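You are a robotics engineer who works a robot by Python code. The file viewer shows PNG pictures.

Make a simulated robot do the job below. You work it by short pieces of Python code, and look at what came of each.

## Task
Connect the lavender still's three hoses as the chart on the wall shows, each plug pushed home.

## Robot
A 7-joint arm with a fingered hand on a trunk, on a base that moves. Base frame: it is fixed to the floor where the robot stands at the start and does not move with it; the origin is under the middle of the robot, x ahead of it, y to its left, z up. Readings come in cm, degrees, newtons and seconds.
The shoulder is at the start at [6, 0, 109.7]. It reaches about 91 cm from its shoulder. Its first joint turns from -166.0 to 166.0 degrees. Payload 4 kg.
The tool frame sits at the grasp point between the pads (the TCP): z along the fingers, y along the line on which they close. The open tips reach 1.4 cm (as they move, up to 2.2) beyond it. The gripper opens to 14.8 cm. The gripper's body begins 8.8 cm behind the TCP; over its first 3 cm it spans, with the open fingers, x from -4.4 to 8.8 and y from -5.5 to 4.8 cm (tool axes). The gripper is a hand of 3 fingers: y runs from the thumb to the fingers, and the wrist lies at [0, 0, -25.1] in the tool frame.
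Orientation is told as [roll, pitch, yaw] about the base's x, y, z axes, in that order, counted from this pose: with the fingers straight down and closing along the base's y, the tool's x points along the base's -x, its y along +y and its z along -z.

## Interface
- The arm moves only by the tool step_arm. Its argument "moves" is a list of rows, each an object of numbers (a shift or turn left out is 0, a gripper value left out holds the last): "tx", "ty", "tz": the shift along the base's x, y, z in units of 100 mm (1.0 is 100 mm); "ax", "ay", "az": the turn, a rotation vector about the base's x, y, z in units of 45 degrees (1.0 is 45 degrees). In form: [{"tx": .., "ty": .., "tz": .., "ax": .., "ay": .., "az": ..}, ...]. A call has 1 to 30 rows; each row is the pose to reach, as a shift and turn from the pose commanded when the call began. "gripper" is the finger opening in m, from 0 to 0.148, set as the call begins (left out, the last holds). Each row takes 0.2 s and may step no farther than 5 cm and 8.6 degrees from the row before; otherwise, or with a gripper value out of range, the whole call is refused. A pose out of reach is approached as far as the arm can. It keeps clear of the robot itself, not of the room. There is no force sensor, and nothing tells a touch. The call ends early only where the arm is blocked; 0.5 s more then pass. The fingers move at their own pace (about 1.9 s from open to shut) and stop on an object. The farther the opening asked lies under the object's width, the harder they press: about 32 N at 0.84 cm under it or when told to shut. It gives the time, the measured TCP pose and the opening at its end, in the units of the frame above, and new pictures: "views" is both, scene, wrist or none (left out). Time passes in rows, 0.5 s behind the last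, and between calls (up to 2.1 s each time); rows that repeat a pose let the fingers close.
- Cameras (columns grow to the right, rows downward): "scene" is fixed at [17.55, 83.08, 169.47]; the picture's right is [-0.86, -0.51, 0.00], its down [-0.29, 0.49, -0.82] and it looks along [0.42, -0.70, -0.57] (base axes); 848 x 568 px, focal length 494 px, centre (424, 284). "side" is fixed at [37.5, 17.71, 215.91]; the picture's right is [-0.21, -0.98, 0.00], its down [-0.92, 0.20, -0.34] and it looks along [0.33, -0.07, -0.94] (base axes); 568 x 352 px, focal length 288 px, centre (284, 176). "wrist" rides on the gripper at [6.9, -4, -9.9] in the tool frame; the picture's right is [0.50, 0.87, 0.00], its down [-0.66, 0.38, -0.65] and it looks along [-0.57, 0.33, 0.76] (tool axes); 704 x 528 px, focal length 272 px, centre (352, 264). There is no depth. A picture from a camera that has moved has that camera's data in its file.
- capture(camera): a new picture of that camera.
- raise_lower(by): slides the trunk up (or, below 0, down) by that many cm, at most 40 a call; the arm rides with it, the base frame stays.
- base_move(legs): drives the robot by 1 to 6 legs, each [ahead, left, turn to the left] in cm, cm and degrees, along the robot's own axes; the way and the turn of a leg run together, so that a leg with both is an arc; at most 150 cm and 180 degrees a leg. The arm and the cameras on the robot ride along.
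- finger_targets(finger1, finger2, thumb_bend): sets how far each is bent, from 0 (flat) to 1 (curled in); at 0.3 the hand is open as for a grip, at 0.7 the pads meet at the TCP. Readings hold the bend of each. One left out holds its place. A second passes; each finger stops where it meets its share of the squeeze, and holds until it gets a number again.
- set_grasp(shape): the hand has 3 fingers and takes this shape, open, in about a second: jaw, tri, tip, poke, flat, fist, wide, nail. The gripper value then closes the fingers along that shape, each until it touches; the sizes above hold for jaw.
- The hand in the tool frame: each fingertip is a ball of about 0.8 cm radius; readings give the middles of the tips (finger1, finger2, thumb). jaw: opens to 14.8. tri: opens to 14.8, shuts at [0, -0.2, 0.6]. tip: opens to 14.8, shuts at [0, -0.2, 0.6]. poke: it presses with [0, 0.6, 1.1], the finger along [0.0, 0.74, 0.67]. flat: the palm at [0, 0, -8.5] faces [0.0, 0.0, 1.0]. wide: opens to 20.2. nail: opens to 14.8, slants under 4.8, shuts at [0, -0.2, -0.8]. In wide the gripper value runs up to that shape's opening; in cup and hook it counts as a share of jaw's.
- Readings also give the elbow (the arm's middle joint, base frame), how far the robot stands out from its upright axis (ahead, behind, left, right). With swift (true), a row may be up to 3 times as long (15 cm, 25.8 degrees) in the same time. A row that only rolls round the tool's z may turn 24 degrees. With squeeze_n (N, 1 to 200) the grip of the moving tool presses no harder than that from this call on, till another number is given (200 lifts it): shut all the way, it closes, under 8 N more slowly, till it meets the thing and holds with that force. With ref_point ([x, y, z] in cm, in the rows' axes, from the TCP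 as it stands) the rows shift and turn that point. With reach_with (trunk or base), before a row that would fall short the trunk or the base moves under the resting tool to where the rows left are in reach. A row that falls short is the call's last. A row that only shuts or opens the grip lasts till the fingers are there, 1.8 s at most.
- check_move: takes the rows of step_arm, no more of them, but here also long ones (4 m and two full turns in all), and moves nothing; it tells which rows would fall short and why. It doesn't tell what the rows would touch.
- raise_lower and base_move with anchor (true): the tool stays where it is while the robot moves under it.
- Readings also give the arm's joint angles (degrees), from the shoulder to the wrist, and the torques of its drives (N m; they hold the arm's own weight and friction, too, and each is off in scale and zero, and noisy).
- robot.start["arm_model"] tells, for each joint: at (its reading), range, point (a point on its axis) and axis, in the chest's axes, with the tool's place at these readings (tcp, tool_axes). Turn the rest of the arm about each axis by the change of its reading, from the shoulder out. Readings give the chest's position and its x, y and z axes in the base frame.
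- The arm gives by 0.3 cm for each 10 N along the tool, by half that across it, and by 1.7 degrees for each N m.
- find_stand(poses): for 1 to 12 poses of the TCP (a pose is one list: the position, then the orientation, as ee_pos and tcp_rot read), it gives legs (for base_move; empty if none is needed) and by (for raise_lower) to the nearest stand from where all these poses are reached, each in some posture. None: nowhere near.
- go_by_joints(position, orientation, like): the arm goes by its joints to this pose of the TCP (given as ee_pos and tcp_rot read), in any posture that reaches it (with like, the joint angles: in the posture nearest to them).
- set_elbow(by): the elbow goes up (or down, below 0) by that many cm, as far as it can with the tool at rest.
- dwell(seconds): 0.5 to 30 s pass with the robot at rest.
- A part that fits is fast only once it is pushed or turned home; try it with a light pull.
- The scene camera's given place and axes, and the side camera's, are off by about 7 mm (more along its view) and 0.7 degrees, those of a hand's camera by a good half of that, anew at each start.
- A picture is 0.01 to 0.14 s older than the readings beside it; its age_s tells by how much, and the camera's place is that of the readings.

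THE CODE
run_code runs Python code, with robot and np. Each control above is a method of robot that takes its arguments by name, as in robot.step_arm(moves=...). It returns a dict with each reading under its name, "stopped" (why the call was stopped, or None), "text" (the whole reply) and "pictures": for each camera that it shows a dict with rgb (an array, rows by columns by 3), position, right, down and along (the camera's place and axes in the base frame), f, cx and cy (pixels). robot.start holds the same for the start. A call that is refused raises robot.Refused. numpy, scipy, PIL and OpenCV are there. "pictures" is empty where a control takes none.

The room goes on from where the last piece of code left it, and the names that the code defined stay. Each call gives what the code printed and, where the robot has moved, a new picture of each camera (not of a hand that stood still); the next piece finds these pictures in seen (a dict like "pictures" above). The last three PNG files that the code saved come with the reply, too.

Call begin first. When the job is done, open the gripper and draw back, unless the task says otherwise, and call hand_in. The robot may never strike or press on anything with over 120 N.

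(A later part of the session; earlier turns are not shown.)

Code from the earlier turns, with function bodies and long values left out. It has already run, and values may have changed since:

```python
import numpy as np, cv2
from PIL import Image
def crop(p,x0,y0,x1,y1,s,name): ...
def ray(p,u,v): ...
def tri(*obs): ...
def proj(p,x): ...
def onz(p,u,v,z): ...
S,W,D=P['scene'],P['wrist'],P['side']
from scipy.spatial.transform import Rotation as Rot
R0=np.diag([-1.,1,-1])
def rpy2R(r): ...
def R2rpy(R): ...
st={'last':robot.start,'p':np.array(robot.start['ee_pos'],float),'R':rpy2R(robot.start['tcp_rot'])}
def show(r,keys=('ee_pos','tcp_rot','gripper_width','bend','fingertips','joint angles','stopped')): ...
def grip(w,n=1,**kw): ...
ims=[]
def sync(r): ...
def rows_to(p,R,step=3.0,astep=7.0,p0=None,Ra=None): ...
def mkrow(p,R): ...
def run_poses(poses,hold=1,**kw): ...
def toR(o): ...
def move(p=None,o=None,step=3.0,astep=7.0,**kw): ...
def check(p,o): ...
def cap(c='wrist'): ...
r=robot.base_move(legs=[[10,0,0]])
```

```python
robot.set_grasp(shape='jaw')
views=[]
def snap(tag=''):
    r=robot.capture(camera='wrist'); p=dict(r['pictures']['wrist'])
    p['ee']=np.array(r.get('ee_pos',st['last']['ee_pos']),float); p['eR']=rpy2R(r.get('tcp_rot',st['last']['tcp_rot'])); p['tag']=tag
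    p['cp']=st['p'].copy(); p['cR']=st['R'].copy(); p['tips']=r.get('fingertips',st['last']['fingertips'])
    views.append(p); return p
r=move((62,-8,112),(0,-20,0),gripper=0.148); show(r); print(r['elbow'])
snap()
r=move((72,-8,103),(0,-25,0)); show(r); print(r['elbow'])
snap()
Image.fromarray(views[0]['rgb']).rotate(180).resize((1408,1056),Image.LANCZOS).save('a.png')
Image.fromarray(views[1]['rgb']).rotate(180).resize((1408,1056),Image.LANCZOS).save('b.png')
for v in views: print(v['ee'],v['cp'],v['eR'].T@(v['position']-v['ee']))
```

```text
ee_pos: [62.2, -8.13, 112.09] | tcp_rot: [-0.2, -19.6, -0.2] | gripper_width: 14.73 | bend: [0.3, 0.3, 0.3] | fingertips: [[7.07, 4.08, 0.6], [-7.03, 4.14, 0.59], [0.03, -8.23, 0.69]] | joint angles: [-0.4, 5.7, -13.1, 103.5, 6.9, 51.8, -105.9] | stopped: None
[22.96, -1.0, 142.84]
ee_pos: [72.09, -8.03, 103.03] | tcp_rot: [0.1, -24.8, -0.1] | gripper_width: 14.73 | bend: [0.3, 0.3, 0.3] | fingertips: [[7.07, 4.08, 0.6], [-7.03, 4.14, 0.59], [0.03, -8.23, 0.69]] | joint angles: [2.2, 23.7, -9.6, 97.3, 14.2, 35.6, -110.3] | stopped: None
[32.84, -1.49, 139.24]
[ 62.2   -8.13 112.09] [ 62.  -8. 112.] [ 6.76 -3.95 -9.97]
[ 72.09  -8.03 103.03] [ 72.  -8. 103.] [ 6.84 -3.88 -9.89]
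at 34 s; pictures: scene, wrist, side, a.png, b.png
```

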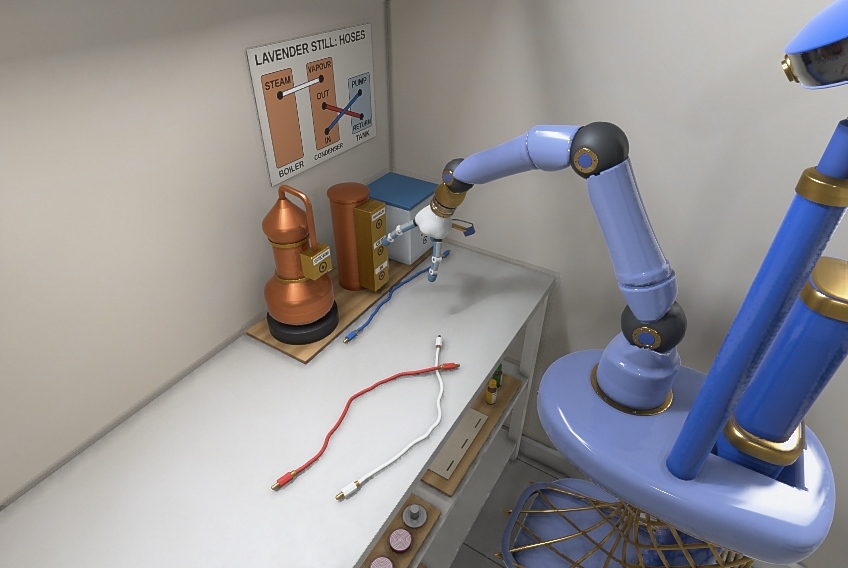

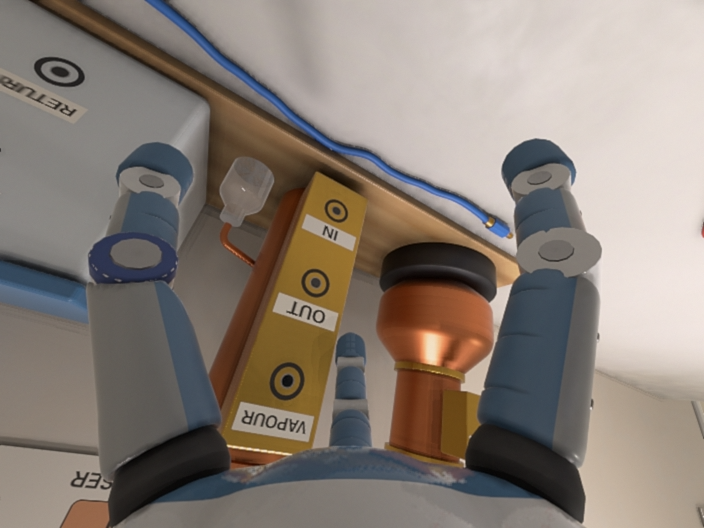

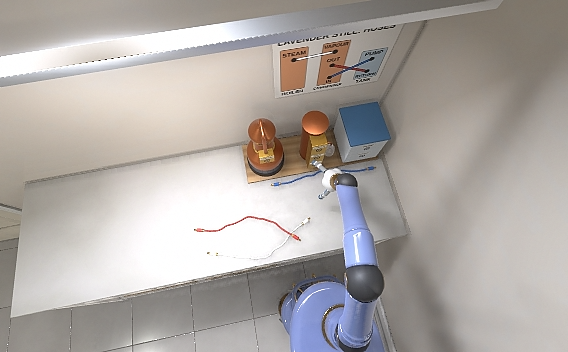

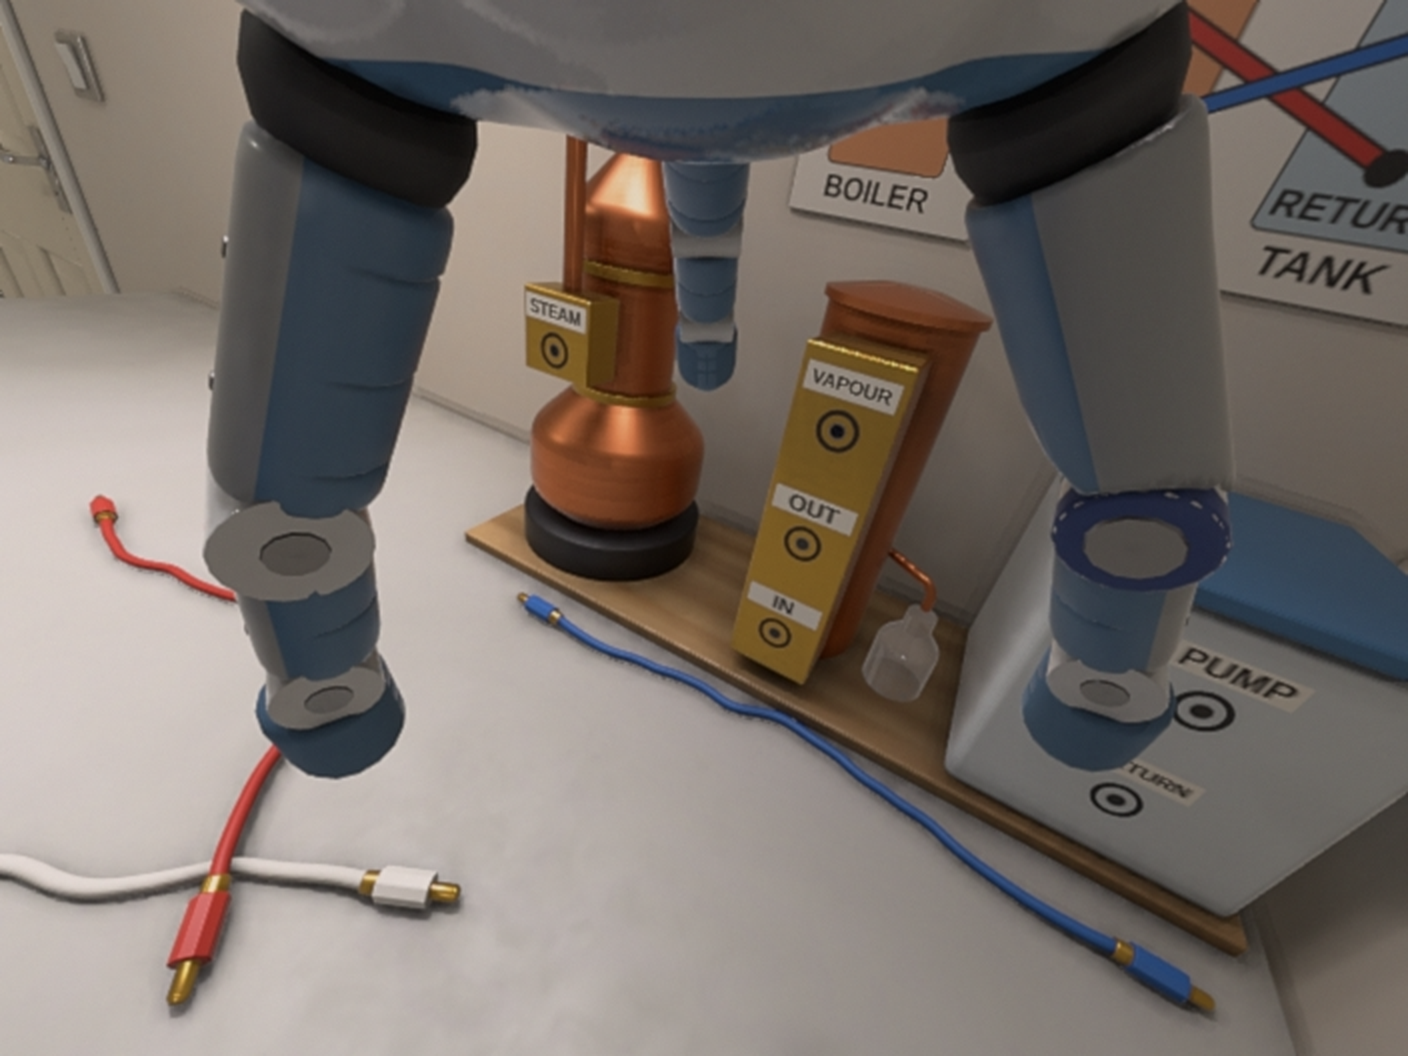

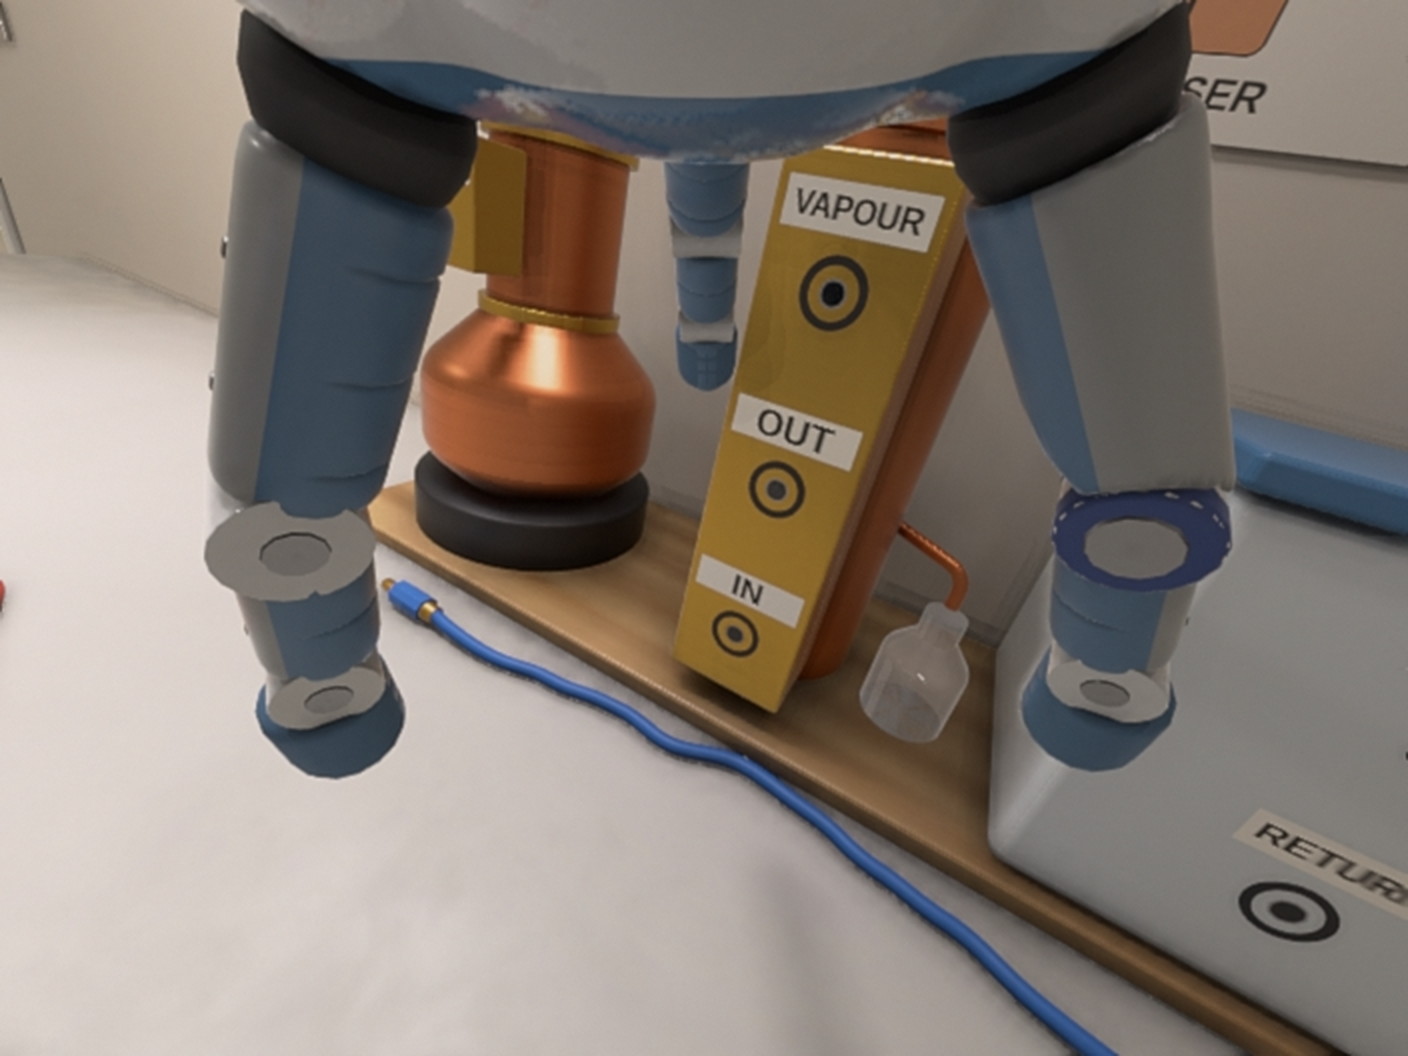

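```python
for p,o in [((70,-8,103),(0,-25,-30)),((68,-16,103),(0,-25,-55)),((70,-20,101),(0,-25,-20)),((70,-24,104),(0,-30,0)),((68,-14,106),(15,-10,-20)),((68,-6,110),(-15,-35,-30)),((70,4,108),(0,-30,-30)),((71,12,110),(0,-25,0)),((68,10,108),(0,-25,-55)),((66,0,104),(0,-10,10))]:
    r=move(p,o,hold=2); v=snap(); print(v['ee']-v['cp'],np.degrees(Rot.from_matrix(v['eR']@v['cR'].T).as_rotvec()),r['elbow'],r['joint angles'],r['trunk travel left (down, up)'])
    if r['stopped']: break
def sheet(vs,name,cols=4,s=0.6):
    ims=[np.array(Image.fromarray(v['rgb']).rotate(180).resize((int(704*s),int(528*s)),Image.LANCZOS)) for v in vs]
    while len(ims)%cols: ims.append(ims[0]*0)
    Image.fromarray(np.vstack([np.hstack(ims[i:i+cols]) for i in range(0,len(ims),cols)])).save(name)
sheet(views,'a.png')
```

```text
[ 0.05 -0.03  0.01] [-0. -0. -0.] [32.03, 3.64, 139.37] [-18.6, 23.4, -27.6, 100.5, 0.6, 35.6, -65.5] [-53.2, 5.8]
[ 0.12  0.02 -0.19] [-0.08 -0.06  0.  ] [34.05, 4.31, 137.93] [-20.9, 28.5, -39.4, 97.1, 1.3, 41.2, -47.9] [-53.2, 5.8]
[ 0.09 -0.01  0.03] [ 0.26 -0.09  0.03] [33.73, -4.09, 137.94] [9.5, 26.6, -14.2, 97.1, 13.1, 32.6, -100.6] [-53.2, 5.8]
[ 0.14 -0.03  0.  ] [-0.09 -0.2   0.25] [31.54, -9.18, 138.27] [31.0, 25.8, 1.4, 93.6, 24.1, 36.4, -136.6] [-53.2, 5.8]
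[0.04 0.   0.02] [-0.18  0.38  0.15] [33.29, -5.87, 138.04] [17.5, 26.4, -6.0, 84.9, 20.6, 61.4, -103.1] [-53.2, 5.8]
[ 0.31 -0.1  -0.16] [ 0.12  0.05 -0.04] [28.74, 5.01, 140.7] [-27.0, 18.0, -22.3, 99.3, -34.5, 50.1, -29.2] [-53.2, 5.8]
[ 0.07  0.11 -0.04] [ 0.03 -0.13  0.15] [28.79, 4.88, 140.33] [-25.6, 18.1, -14.6, 98.5, -22.4, 43.2, -34.1] [-53.2, 5.8]
[ 0.04 -0.09 -0.04] [ 0.  -0.1 -0. ] [29.99, 3.92, 140.17] [-16.3, 18.9, -1.4, 91.1, -8.2, 45.9, -70.5] [-53.2, 5.8]
[ 0.07 -0.03 -0.05] [ 0.05 -0.07 -0.06] [31.84, 9.44, 138.24] [-34.7, 26.7, -17.5, 84.2, -18.1, 64.2, -8.8] [-53.2, 5.8]
[ 0.3  -0.01  0.04] [-0.08 -0.12 -0.02] [31.21, -0.39, 139.79] [0.4, 20.6, -0.4, 95.8, 2.3, 53.8, -102.1] [-53.2, 5.8]
at 51 s; pictures: scene, wrist, side, a.png
```

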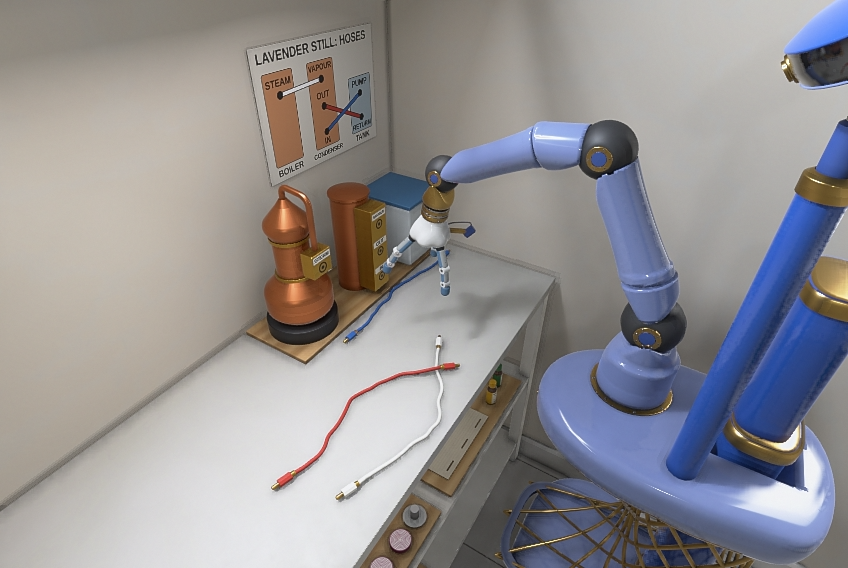

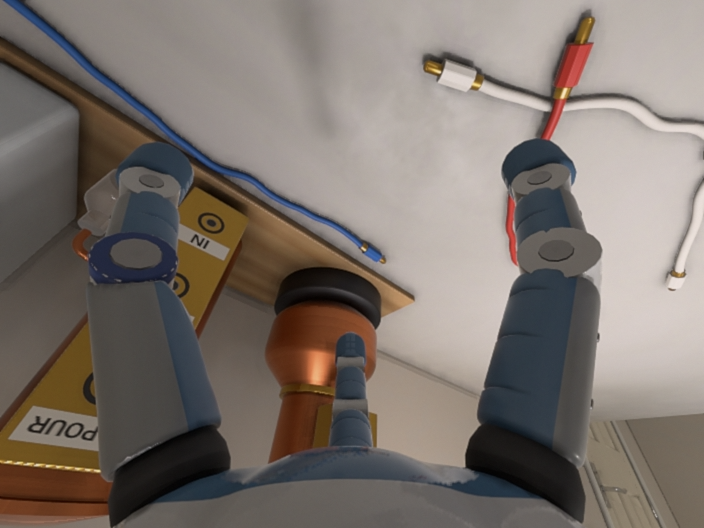

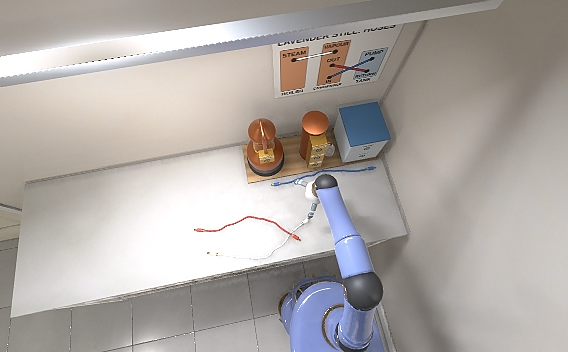

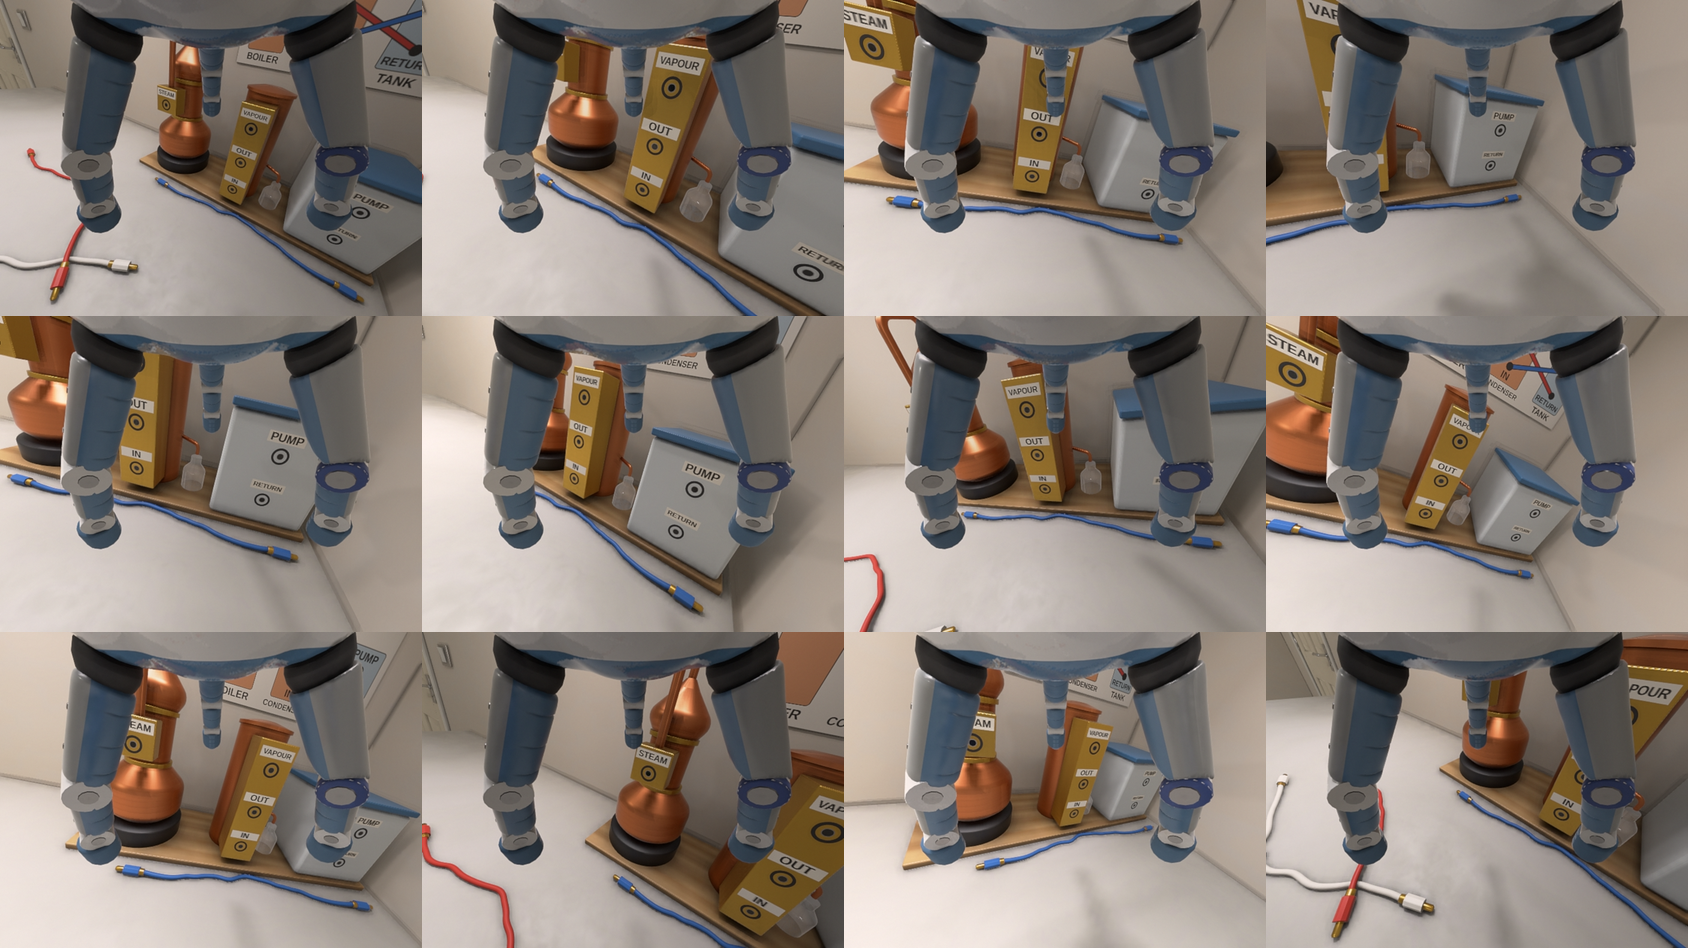

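```python
def projN(p,X):
    d=X-p['position'];z=d@p['along']
    return np.stack([p['cx']+p['f']*(d@p['right'])/z,p['cy']+p['f']*(d@p['down'])/z],-1)
def ortho(p,c,e1,e2,hw,hh,res):
    a=np.arange(-hw,hw+1e-9,res);b=np.arange(-hh,hh+1e-9,res)
    A,B=np.meshgrid(a,b)
    X=np.array(c,float)+A[...,None]*np.array(e1,float)+B[...,None]*np.array(e2,float)
    uv=(projN(p,X)-0.5).astype(np.float32)
    return cv2.remap(p['rgb'],uv[...,0],uv[...,1],cv2.INTER_CUBIC)
res=0.04
g=np.arange(-1.8,1.8+1e-9,res);GA,GB=np.meshgrid(g,g);GR=np.hypot(GA,GB)
T=np.ones_like(GR,dtype=np.float32);T[(GR>1.0)&(GR<1.4)]=0;T[GR<0.45]=0;T=cv2.GaussianBlur(T,(0,0),2)
def findring(p,c,h=3.6):
    im=ortho(p,c,(0,-1,0),(0,0,-1),h,h,res); gr=im[...,0].astype(np.float32)
    m=cv2.matchTemplate(gr,T,cv2.TM_CCOEFF_NORMED); _,mx,_,loc=cv2.minMaxLoc(m)
    a=-h+1.8+loc[0]*res;b=-h+1.8+loc[1]*res
    X=np.array(c)+np.array([0,-a,-b]); return X,mx,im,proj(p,X)
sock={'VAP':[84,-6.3,109],'OUT':[84,-6.3,101],'IN':[84,-6.3,93.5],'PUMP':[84,-28.5,101.5],'RET':[84,-28.5,93.5],'STEAM':[84,15,109]}
obs=[];rows=[]
for k,c in sock.items():
    row=[]
    for i,v in enumerate(views):
        X,mx,im,uv=findring(v,np.array(c,float))
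        if mx>0.6: obs.append((i,k,uv)); print(k,i,X,round(mx,2))
        row.append(cv2.resize(im,(130,130)))
    rows.append(np.hstack(row))
Image.fromarray(np.vstack(rows)).save('a.png')
```

```text
VAP 0 [ 84.    -6.22 108.48] 0.91
VAP 1 [ 84.    -6.06 108.6 ] 0.92
VAP 5 [ 84.    -5.5  108.56] 0.94
VAP 6 [ 84.    -6.18 108.36] 0.92
VAP 7 [ 84.    -6.78 108.44] 0.94
VAP 8 [ 84.    -6.94 108.68] 0.93
VAP 10 [ 84.    -7.34 108.64] 0.95
OUT 0 [ 84.    -6.3  100.36] 0.92
OUT 1 [ 84.    -6.14 100.36] 0.93
OUT 2 [ 84.    -6.7  100.36] 0.92
OUT 4 [ 84.    -6.06 100.36] 0.79
OUT 5 [ 84.    -5.58 100.32] 0.92
OUT 6 [ 84.    -6.26 100.2 ] 0.92
OUT 7 [ 84.    -6.86 100.2 ] 0.94
OUT 8 [ 84.    -7.02 100.52] 0.93
OUT 9 [ 84.    -6.66 100.4 ] 0.93
OUT 10 [ 84.    -7.46 100.44] 0.96
IN 0 [84.   -6.38 92.22] 0.93
IN 1 [84.   -6.22 92.14] 0.94
IN 2 [84.   -6.78 92.1 ] 0.95
IN 4 [84.  -6.1 92.1] 0.94
IN 5 [84.   -5.7  92.14] 0.93
IN 6 [84.   -6.3  91.98] 0.93
IN 7 [84.   -6.94 91.9 ] 0.95
IN 8 [84.   -7.1  92.34] 0.94
IN 9 [84.   -6.74 92.26] 0.94
IN 10 [84.   -7.54 92.18] 0.96
IN 11 [84.   -6.34 92.1 ] 0.93
PUMP 0 [ 84.   -29.38 100.34] 0.84
PUMP 3 [ 84.   -30.14 100.42] 0.96
PUMP 4 [ 84.   -29.38 100.46] 0.95
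PUMP 5 [ 84.   -28.74 100.42] 0.94
PUMP 7 [ 84.   -30.3  100.22] 0.85
PUMP 8 [ 84.   -30.3  100.62] 0.84
RET 0 [ 84.   -29.46  92.14] 0.92
RET 1 [ 84.   -29.66  92.06] 0.96
RET 2 [ 84.   -30.26  92.1 ] 0.96
RET 3 [ 84.   -30.22  92.06] 0.96
RET 4 [ 84.   -29.46  92.1 ] 0.95
RET 5 [ 84.   -28.82  92.1 ] 0.94
RET 7 [ 84.   -30.3   91.82] 0.63
STEAM 0 [ 84.   15.4 107.4] 0.89
STEAM 2 [ 84.    15.28 107.4 ] 0.92
STEAM 7 [ 84.    15.12 107.28] 0.91
STEAM 9 [ 84.    15.28 107.48] 0.88
at 51 s; pictures: a.png
```

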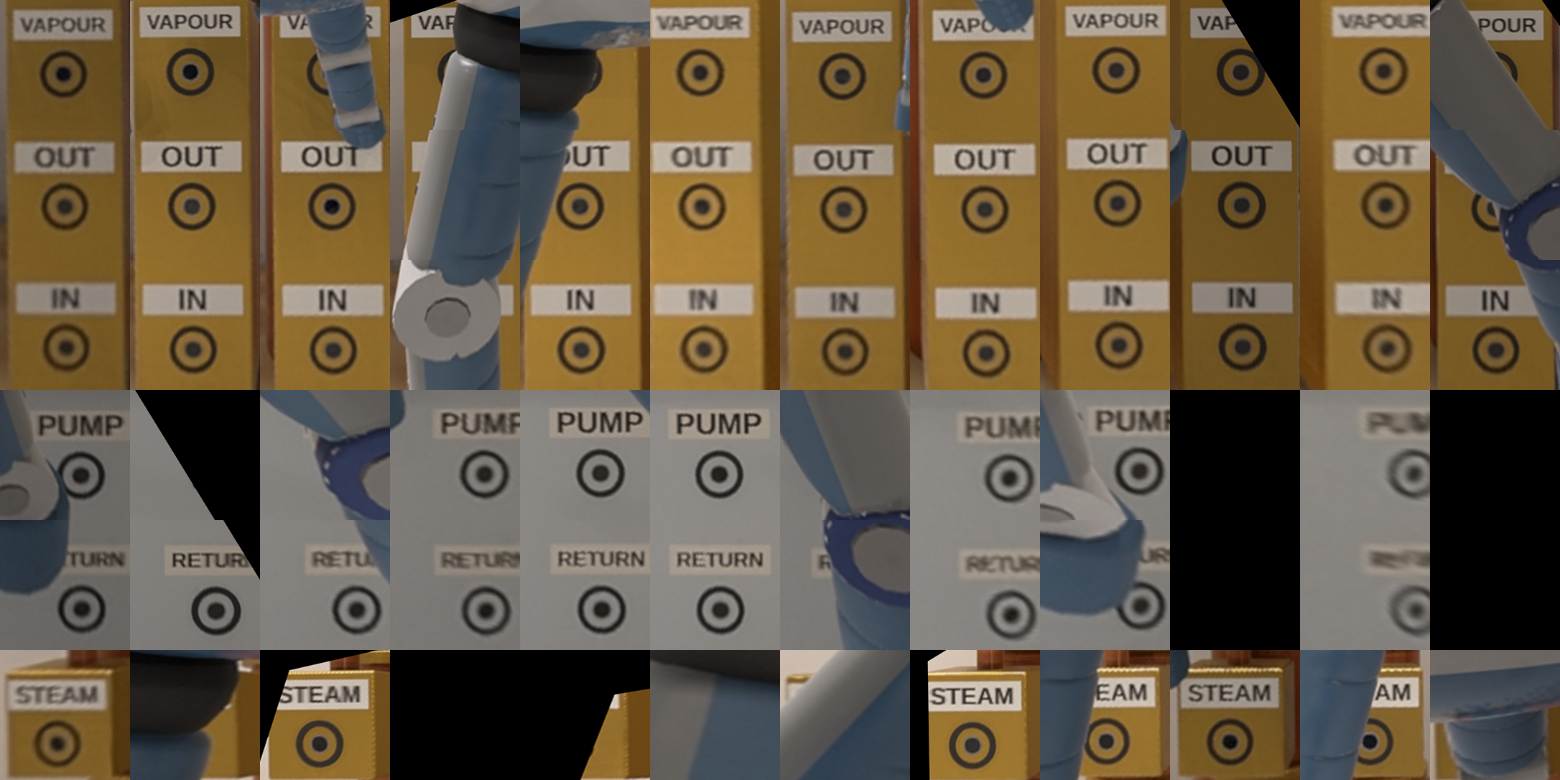

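```python
from scipy.optimize import least_squares
def camR(p): return np.stack([p['right'],p['down'],p['along']],1)
A=[];B=[]
for v in views:
    a=v['eR'].T@(v['position']-v['ee']); b=v['cR'].T@(v['position']-v['cp']);A.append(a);B.append(b)
print(np.mean(A,0),np.std(A,0),np.mean(B,0),np.std(B,0))
Rm=Rot.from_matrix([v['eR'].T@camR(v) for v in views]); Rc0=Rm.mean().as_matrix(); print(np.degrees((Rm*Rm.mean().inv()).as_rotvec()).std(0))
Rm2=Rot.from_matrix([v['cR'].T@camR(v) for v in views]); print(np.degrees((Rm2*Rm2.mean().inv()).as_rotvec()).std(0))
tc0=np.mean(A,0)
obs=[o for o in obs if not (o[1]=='RET' and o[0]==7)]
keys=list(sock)
def mk(pos,R,f=271.6): return dict(position=pos,right=R[:,0],down=R[:,1],along=R[:,2],f=f,cx=352.,cy=264.)
def fit(src,pv=True):
    def base(v):
        if src=='cam': return v['position'],camR(v)
        if src=='ee': return v['ee']+v['eR']@tc0,v['eR']@Rc0
        if src=='cmd': return v['cp']+v['cR']@tc0,v['cR']@Rc0
    def f(x):
        dt,dr=x[:3],x[3:6];Sx=x[6:24].reshape(6,3);out=[]
        cams=[]
        for i,v in enumerate(views[:12]):
            pos,R=base(v)
            cams.append(mk(pos+R@dt,R@Rot.from_rotvec(np.radians(dr)).as_matrix()))
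        for i,k,uv in obs: out+=list(proj(cams[i],Sx[keys.index(k)])-uv)
        return np.array(out+list(dt/0.4*0.5)+list(dr/0.4*0.5))
    x0=np.r_[np.zeros(6),np.array([sock[k] for k in keys],float).ravel()]
    s=least_squares(f,x0); print(src,'rms',np.sqrt(np.mean(s.fun[:-6]**2)),s.x[:6]); print(s.x[6:].reshape(6,3)); return s
for src in ('cam','ee','cmd'): globals()['fit_'+src]=fit(src)
```

```text
[  6.81  -3.97 -10.05] [0.07 0.09 0.08] [ 6.71 -3.95 -9.99] [0.09 0.1  0.06]
[0.06 0.07 0.09]
[0.14 0.18 0.1 ]
cam rms 0.4850884241995715 [ 0.03 -0.26 -0.41  0.35  0.07  0.57]
[[ 82.8   -6.6  108.43]
 [ 82.81  -6.59 100.44]
 [ 82.75  -6.62  92.45]
 [ 82.37 -29.05 100.49]
 [ 82.25 -29.03  92.56]
 [ 83.19  14.88 107.43]]
ee rms 0.6274631809592641 [-0.05 -0.36 -0.49 -0.18  0.34  0.44]
[[ 82.84  -6.53 108.61]
 [ 82.86  -6.48 100.59]
 [ 82.86  -6.46  92.59]
 [ 82.7  -29.09 100.55]
 [ 82.41 -29.01  92.68]
 [ 82.73  14.77 107.66]]
cmd rms 0.49267844724772597 [ 0.18 -0.47 -0.49  0.09 -0.09  0.5 ]
[[ 82.69  -6.55 108.42]
 [ 82.69  -6.54 100.38]
 [ 82.64  -6.55  92.36]
 [ 82.19 -29.04 100.45]
 [ 82.14 -29.08  92.49]
 [ 82.98  15.03 107.36]]
at 51 s; pictures: none, as the robot has not moved
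```

```python
def rv(d): return Rot.from_rotvec(np.radians(d)).as_matrix()
def lg(R): return np.degrees(Rot.from_matrix(R).as_rotvec())
def toolpose(v):
    Ra=camR(v)@Rc0.T; Ra=Rot.from_matrix(Ra).as_matrix(); pa=v['position']-Ra@tc0
    R=Rot.from_matrix([Ra,v['eR']]).mean().as_matrix()
    return (pa+v['ee'])/2,R
def fit2(vs,obs):
    n=len(vs);TP=[toolpose(v) for v in vs]
    def f(x):
        dt,dr=x[:3],x[3:6];Sx=x[6:24].reshape(6,3);E=x[24:].reshape(n,6);out=[];cams=[]
        for i in range(n):
            p,R=TP[i];p=p+E[i,:3];R=rv(E[i,3:])@R
            cams.append(mk(p+R@(tc0+dt),R@Rc0@rv(dr)))
        for i,k,uv in obs: out+=list((proj(cams[i],Sx[keys.index(k)])-uv)/0.2)
        out+=list(dt/0.4)+list(dr/0.4)+list((E[:,:3]/0.045).ravel())+list((E[:,3:]/0.06).ravel())
        return np.array(out)
    x0=np.r_[np.zeros(6),np.array([sock[k] for k in keys],float).ravel(),np.zeros(6*n)]
    s=least_squares(f,x0);C=np.linalg.inv(s.jac.T@s.jac)
    print('rms px',0.2*np.sqrt(np.mean(s.fun[:2*len(obs)]**2)),s.x[:6],np.sqrt(np.diag(C))[:24]);print(s.x[6:24].reshape(6,3));print(s.x[24:].reshape(n,6).std(0));return s
s=fit2(views[:12],obs)
tc=tc0+s.x[:3];Rc=Rc0@rv(s.x[3:6]);SK={k:s.x[6:24].reshape(6,3)[i] for i,k in enumerate(keys)}
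print(tc)
def cal(v):
    p,R=toolpose(v);c=mk(p+R@tc,R@Rc);c['rgb']=v['rgb'];c['tp']=p;c['tR']=R;return c
def toolcam(v):
    c=mk(tc,Rc);c['rgb']=v['rgb'];return c
for t in views[0]['tips']: print(proj(toolcam(views[0]),t))
r=move((62,-2,100),(0,0,-60)); show(r); v1=snap()
r=move((61,3,95),(0,0,-60)); show(r); v2=snap()
Image.fromarray(v2['rgb']).rotate(180).resize((1408,1056),Image.LANCZOS).save('a.png')
```

```text
rms px 0.08305005542234362 [ 0.52 -0.17 -0.13  0.06  0.    0.48] [0.07 0.07 0.1  0.08 0.1  0.07 0.05 0.06 0.1  0.05 0.06 0.1  0.05 0.06
 0.1  0.07 0.06 0.11 0.08 0.06 0.11 0.12 0.08 0.11]
[[ 82.79  -6.52 108.52]
 [ 82.79  -6.54 100.53]
 [ 82.76  -6.55  92.55]
 [ 82.47 -29.03 100.54]
 [ 82.39 -29.03  92.57]
 [ 83.09  14.9  107.5 ]]
[0.03 0.04 0.03 0.02 0.02 0.04]
[  7.33  -4.14 -10.17]
[523.76 169.66]
[352.36 342.98]
[173.63 170.27]
ee_pos: [62.11, -2.06, 99.95] | tcp_rot: [0.0, 0.1, -60.0] | gripper_width: 14.73 | bend: [0.3, 0.3, 0.3] | fingertips: [[7.07, 4.08, 0.6], [-7.03, 4.14, 0.59], [0.03, -8.23, 0.69]] | joint angles: [-9.7, 24.3, -15.5, 98.3, 7.6, 58.5, -38.7] | stopped: None
ee_pos: [61.06, 2.97, 94.85] | tcp_rot: [0.0, 0.1, -60.0] | gripper_width: 14.73 | bend: [0.3, 0.3, 0.3] | fingertips: [[7.07, 4.08, 0.6], [-7.03, 4.14, 0.59], [0.03, -8.23, 0.69]] | joint angles: [-14.6, 26.8, -13.5, 104.3, 8.0, 49.9, -32.8] | stopped: None
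at 55 s; pictures: scene, wrist, side, a.png
```

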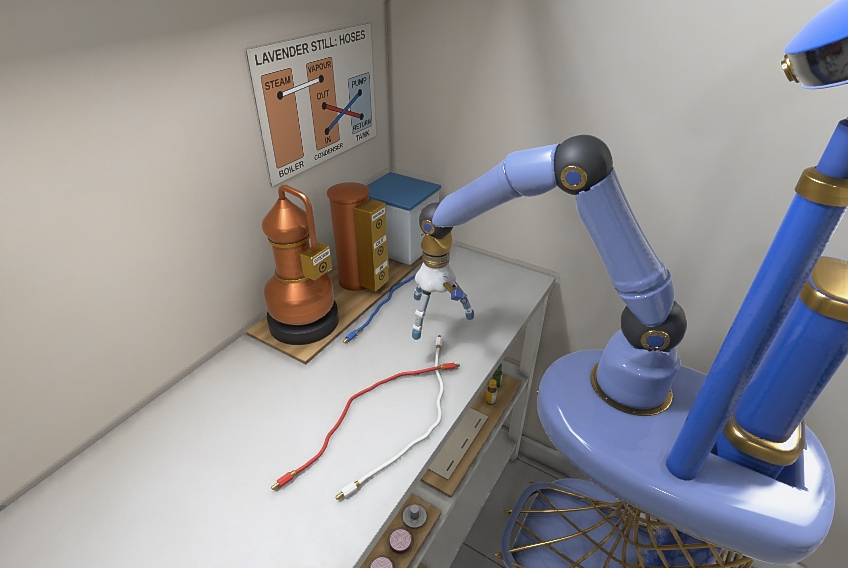

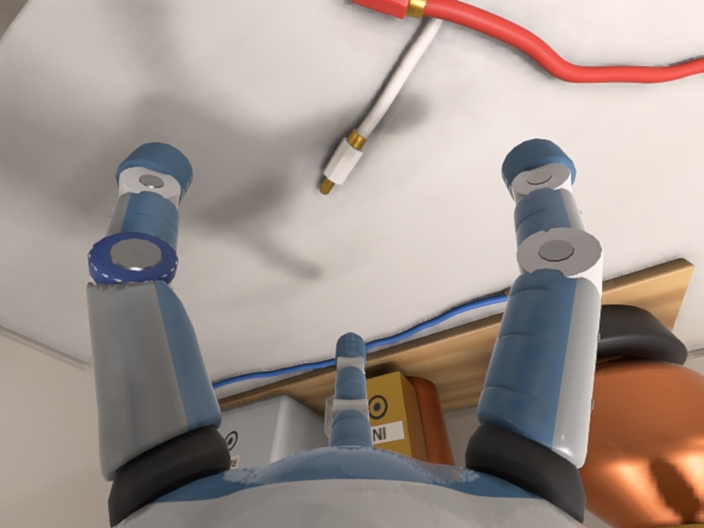

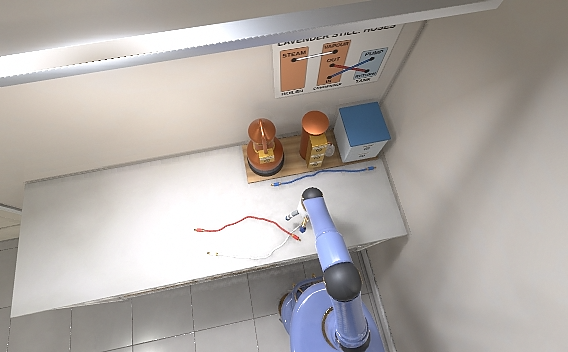

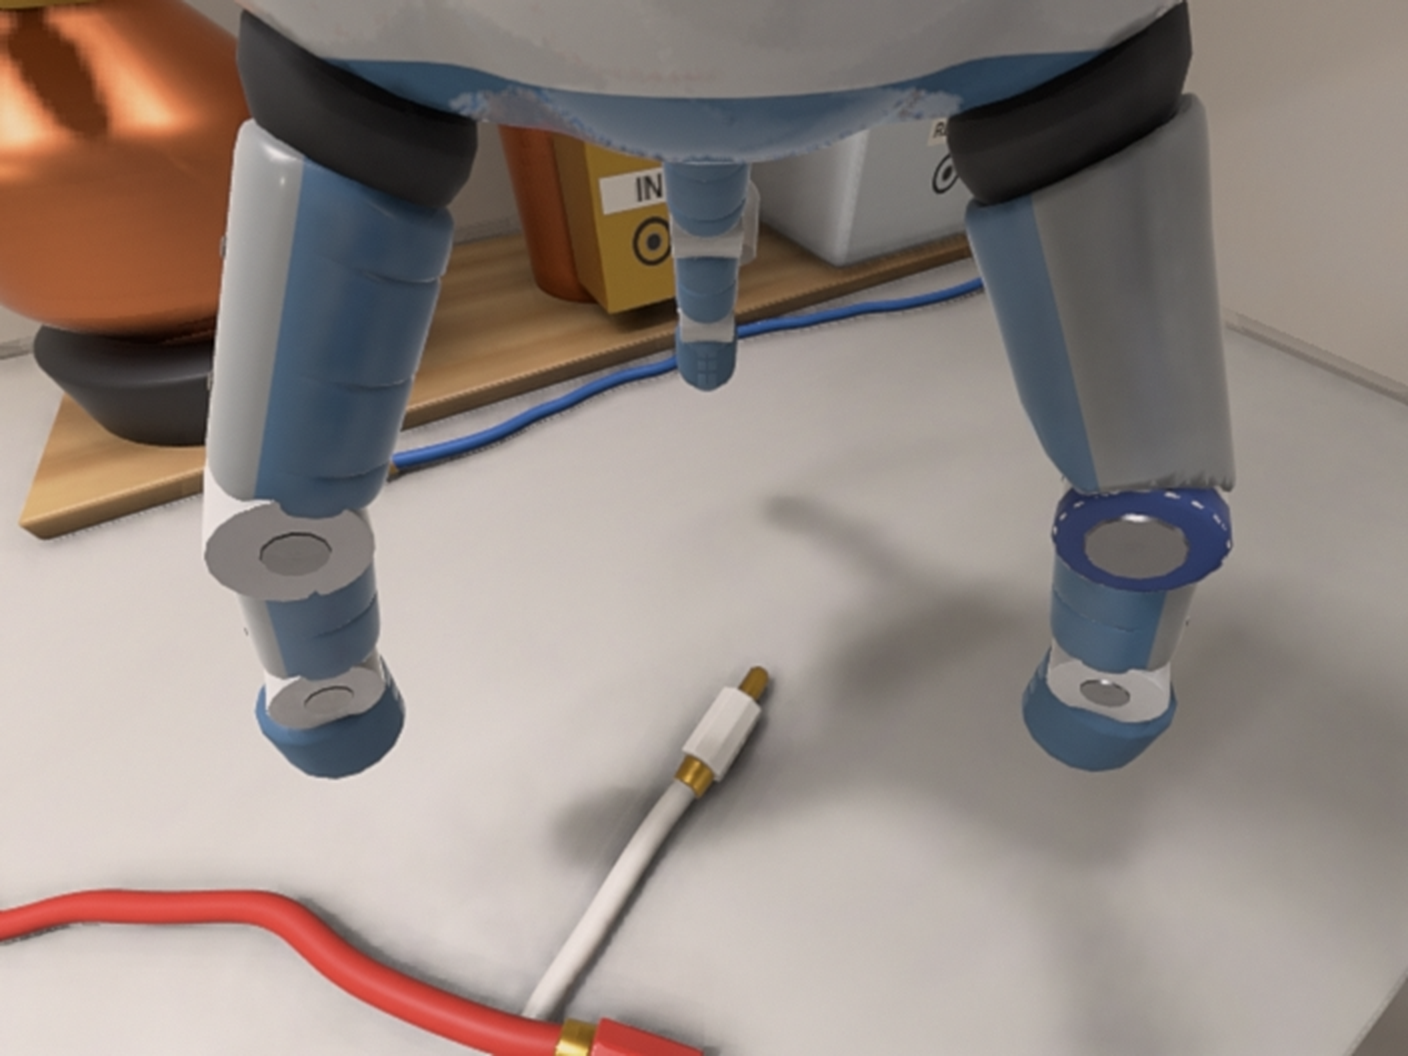

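```python
r=move((63,5,93),(0,0,10)); show(r); v3=snap()
r=move((60,9,93),(0,0,30)); show(r); v4=snap()
def zoom(c,X,h=45,s=8,grid=True):
    u,v=proj(c,X); x0,y0=int(u-h),int(v-h)
    im=Image.fromarray(c['rgb']).crop((x0,y0,x0+2*h,y0+2*h)).resize((2*h*s,2*h*s),Image.BICUBIC); return np.array(im),x0,y0
def gridim(c,cen,e1,e2,hw,hh,res=0.0125,lab=(0,1)):
    im=ortho(c,cen,e1,e2,hw,hh,res).copy();ov=im.copy()
    for a in np.arange(-int(hw),int(hw)+1):
        x=int(round((a+hw)/res));cv2.line(ov,(x,0),(x,im.shape[0]),(0,255,255),1);cv2.putText(im,f"{a:d}",(x+2,12),0,0.45,(0,0,0),1)
    for b in np.arange(-int(hh),int(hh)+1):
        y=int(round((b+hh)/res));cv2.line(ov,(0,y),(im.shape[1],y),(0,255,255),1);cv2.putText(im,f"{b:d}",(2,y-2),0,0.45,(0,0,0),1)
    return cv2.addWeighted(im,0.75,ov,0.25,0)
ims=[gridim(cal(v),(59,3,87.3),(0,-1,0),(-1,0,0),4,4,0.016) for v in (views[0],views[11],v1,v2,v3,v4)]
Image.fromarray(np.vstack([np.hstack(ims[:3]),np.hstack(ims[3:])])).save('a.png')
for v in (views[0],views[11],v1,v2,v3,v4): print(cal(v)['position'])
```

```text
ee_pos: [63.1, 4.94, 92.98] | tcp_rot: [0.1, 0.3, 10.2] | gripper_width: 14.73 | bend: [0.3, 0.3, 0.3] | fingertips: [[7.07, 4.08, 0.6], [-7.03, 4.14, 0.59], [0.03, -8.23, 0.69]] | joint angles: [-3.3, 31.5, 3.9, 99.6, -2.7, 49.2, -91.9] | stopped: None
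ee_pos: [59.99, 9.02, 93.03] | tcp_rot: [0.0, 0.1, 29.9] | gripper_width: 14.73 | bend: [0.3, 0.3, 0.3] | fingertips: [[7.07, 4.08, 0.6], [-7.03, 4.14, 0.59], [0.03, -8.23, 0.69]] | joint angles: [-4.2, 28.3, 9.5, 105.4, -6.0, 46.9, -103.5] | stopped: None
[ 51.9  -12.19 119.2 ]
[ 58.11  -5.68 112.77]
[ 54.86   2.19 110.15]
[ 53.85   7.26 105.07]
[ 56.63  -0.44 103.16]
[ 55.7    1.77 103.16]
at 59 s; pictures: scene, wrist, side, a.png
```

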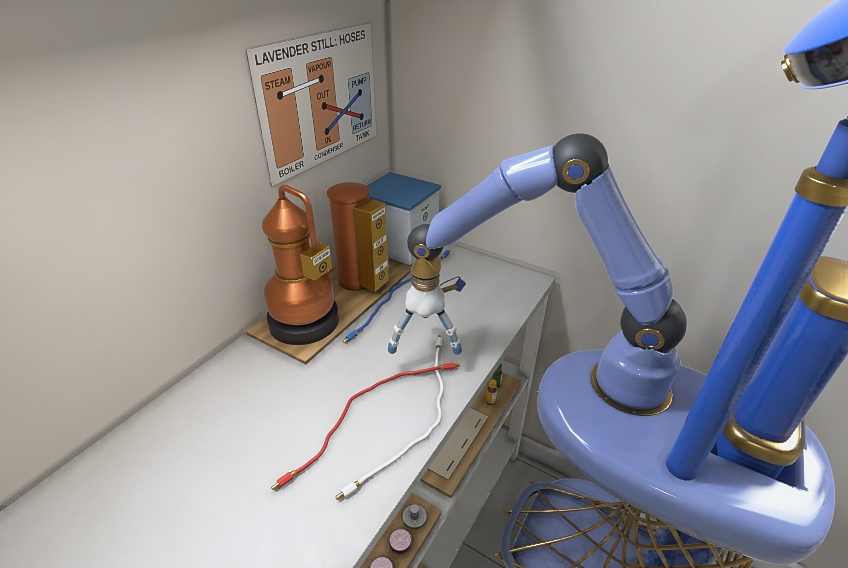

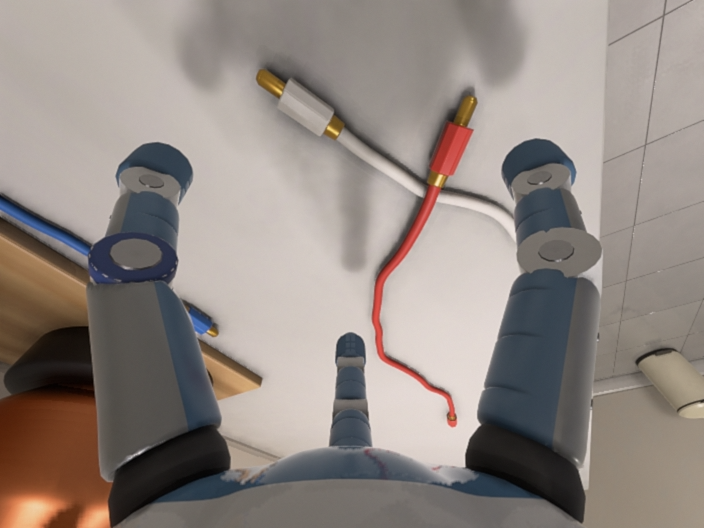

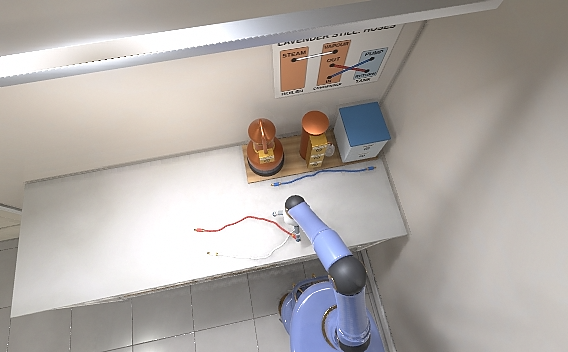

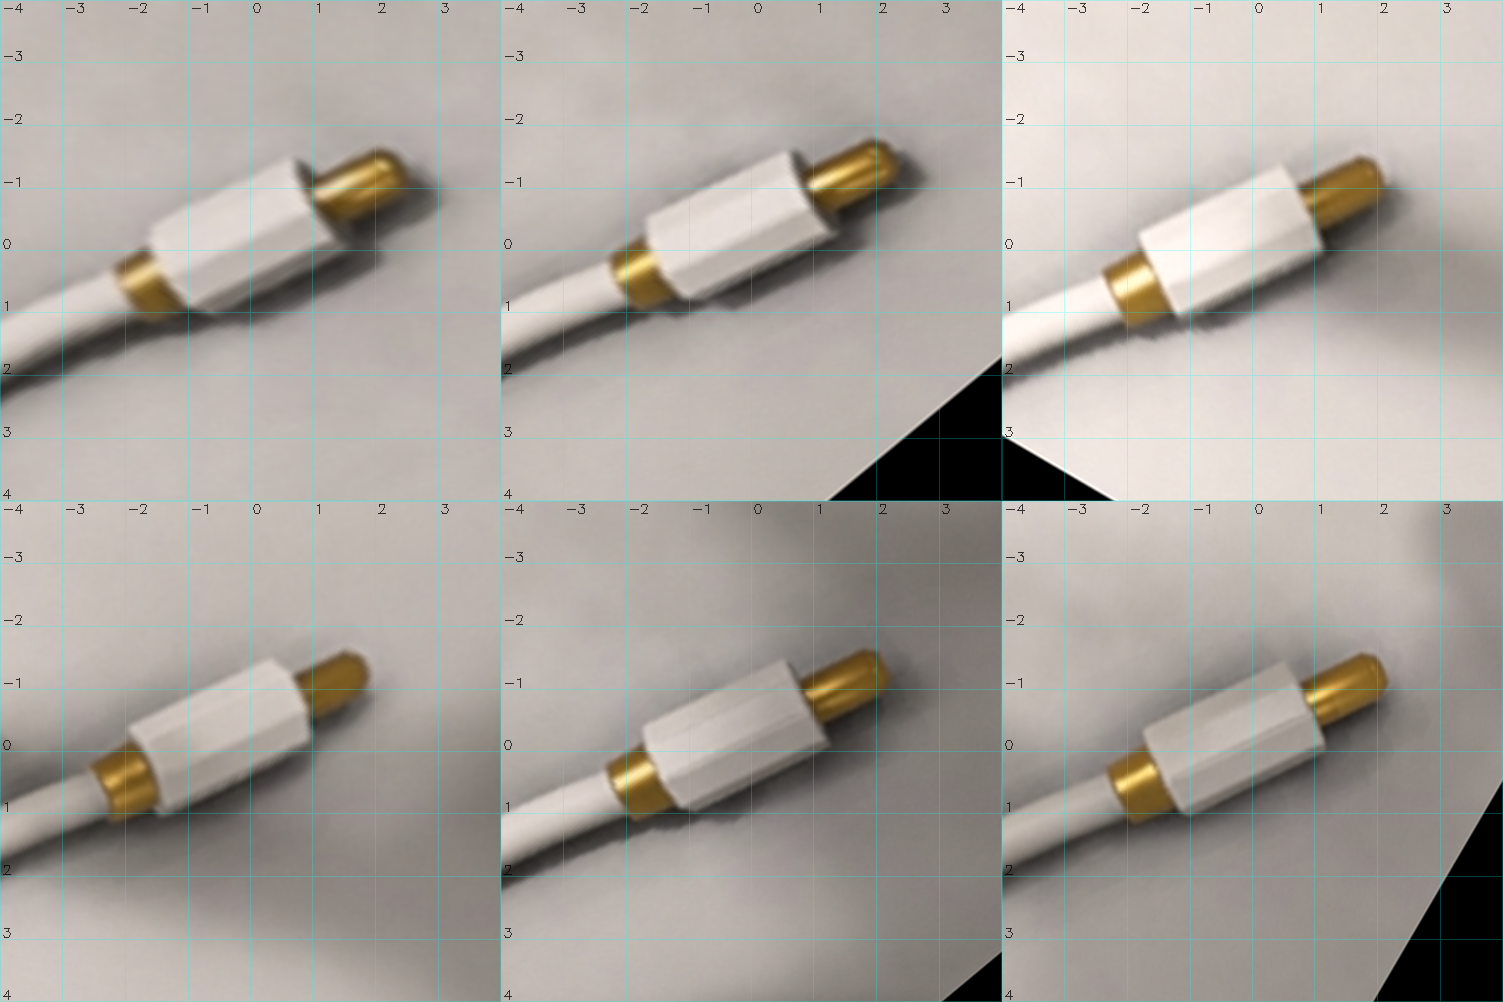

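```python
r=move((60,9,103),(0,0,0))
ims=[]
for f,t in [(0.6,0.0),(0.62,0.15),(0.64,0.8),(0.66,0.9),(0.68,1.0)]:
    r=robot.finger_targets(finger1=f,finger2=f,thumb_bend=t); r=robot.dwell(seconds=1.0); st['last']=r
    print(f,t,r['bend'],r['fingertips'],r['gripper_width'])
    ims.append((cap('scene'),cap('wrist')))
u,v=proj(ims[0][0],(60,9,107)).astype(int)
Image.fromarray(np.hstack([np.array(Image.fromarray(a['rgb']).crop((u-50,v-50,u+50,v+50)).resize((400,400),Image.LANCZOS)) for a,b in ims])).save('a.png')
sheet([b for a,b in ims],'b.png',3,0.8)
```

```text
0.6 0.0 [0.6, 0.6, 0.01] [[2.32, 1.26, 0.54], [-2.3, 1.25, 0.55], [0.01, -11.19, -1.39]] 11.36
0.62 0.15 [0.62, 0.62, 0.28] [[2.01, 1.13, 0.6], [-2.01, 1.17, 0.61], [0.08, -10.22, -0.43]] 10.04
0.64 0.8 [0.64, 0.64, 0.84] [[1.6, 0.94, 0.56], [-1.65, 0.99, 0.62], [-0.07, 1.17, -1.12]] 0.98
0.66 0.9 [0.66, 0.66, 0.9] [[1.3, 0.87, 0.65], [-1.28, 0.8, 0.58], [-0.01, 2.12, -2.06]] 1.86
0.68 1.0 [0.68, 0.68, 1.0] [[1.08, 0.67, 0.6], [-1.02, 0.57, 0.59], [-0.06, 2.77, -4.03]] 3.73
at 71 s; pictures: scene, wrist, side, a.png, b.png
```

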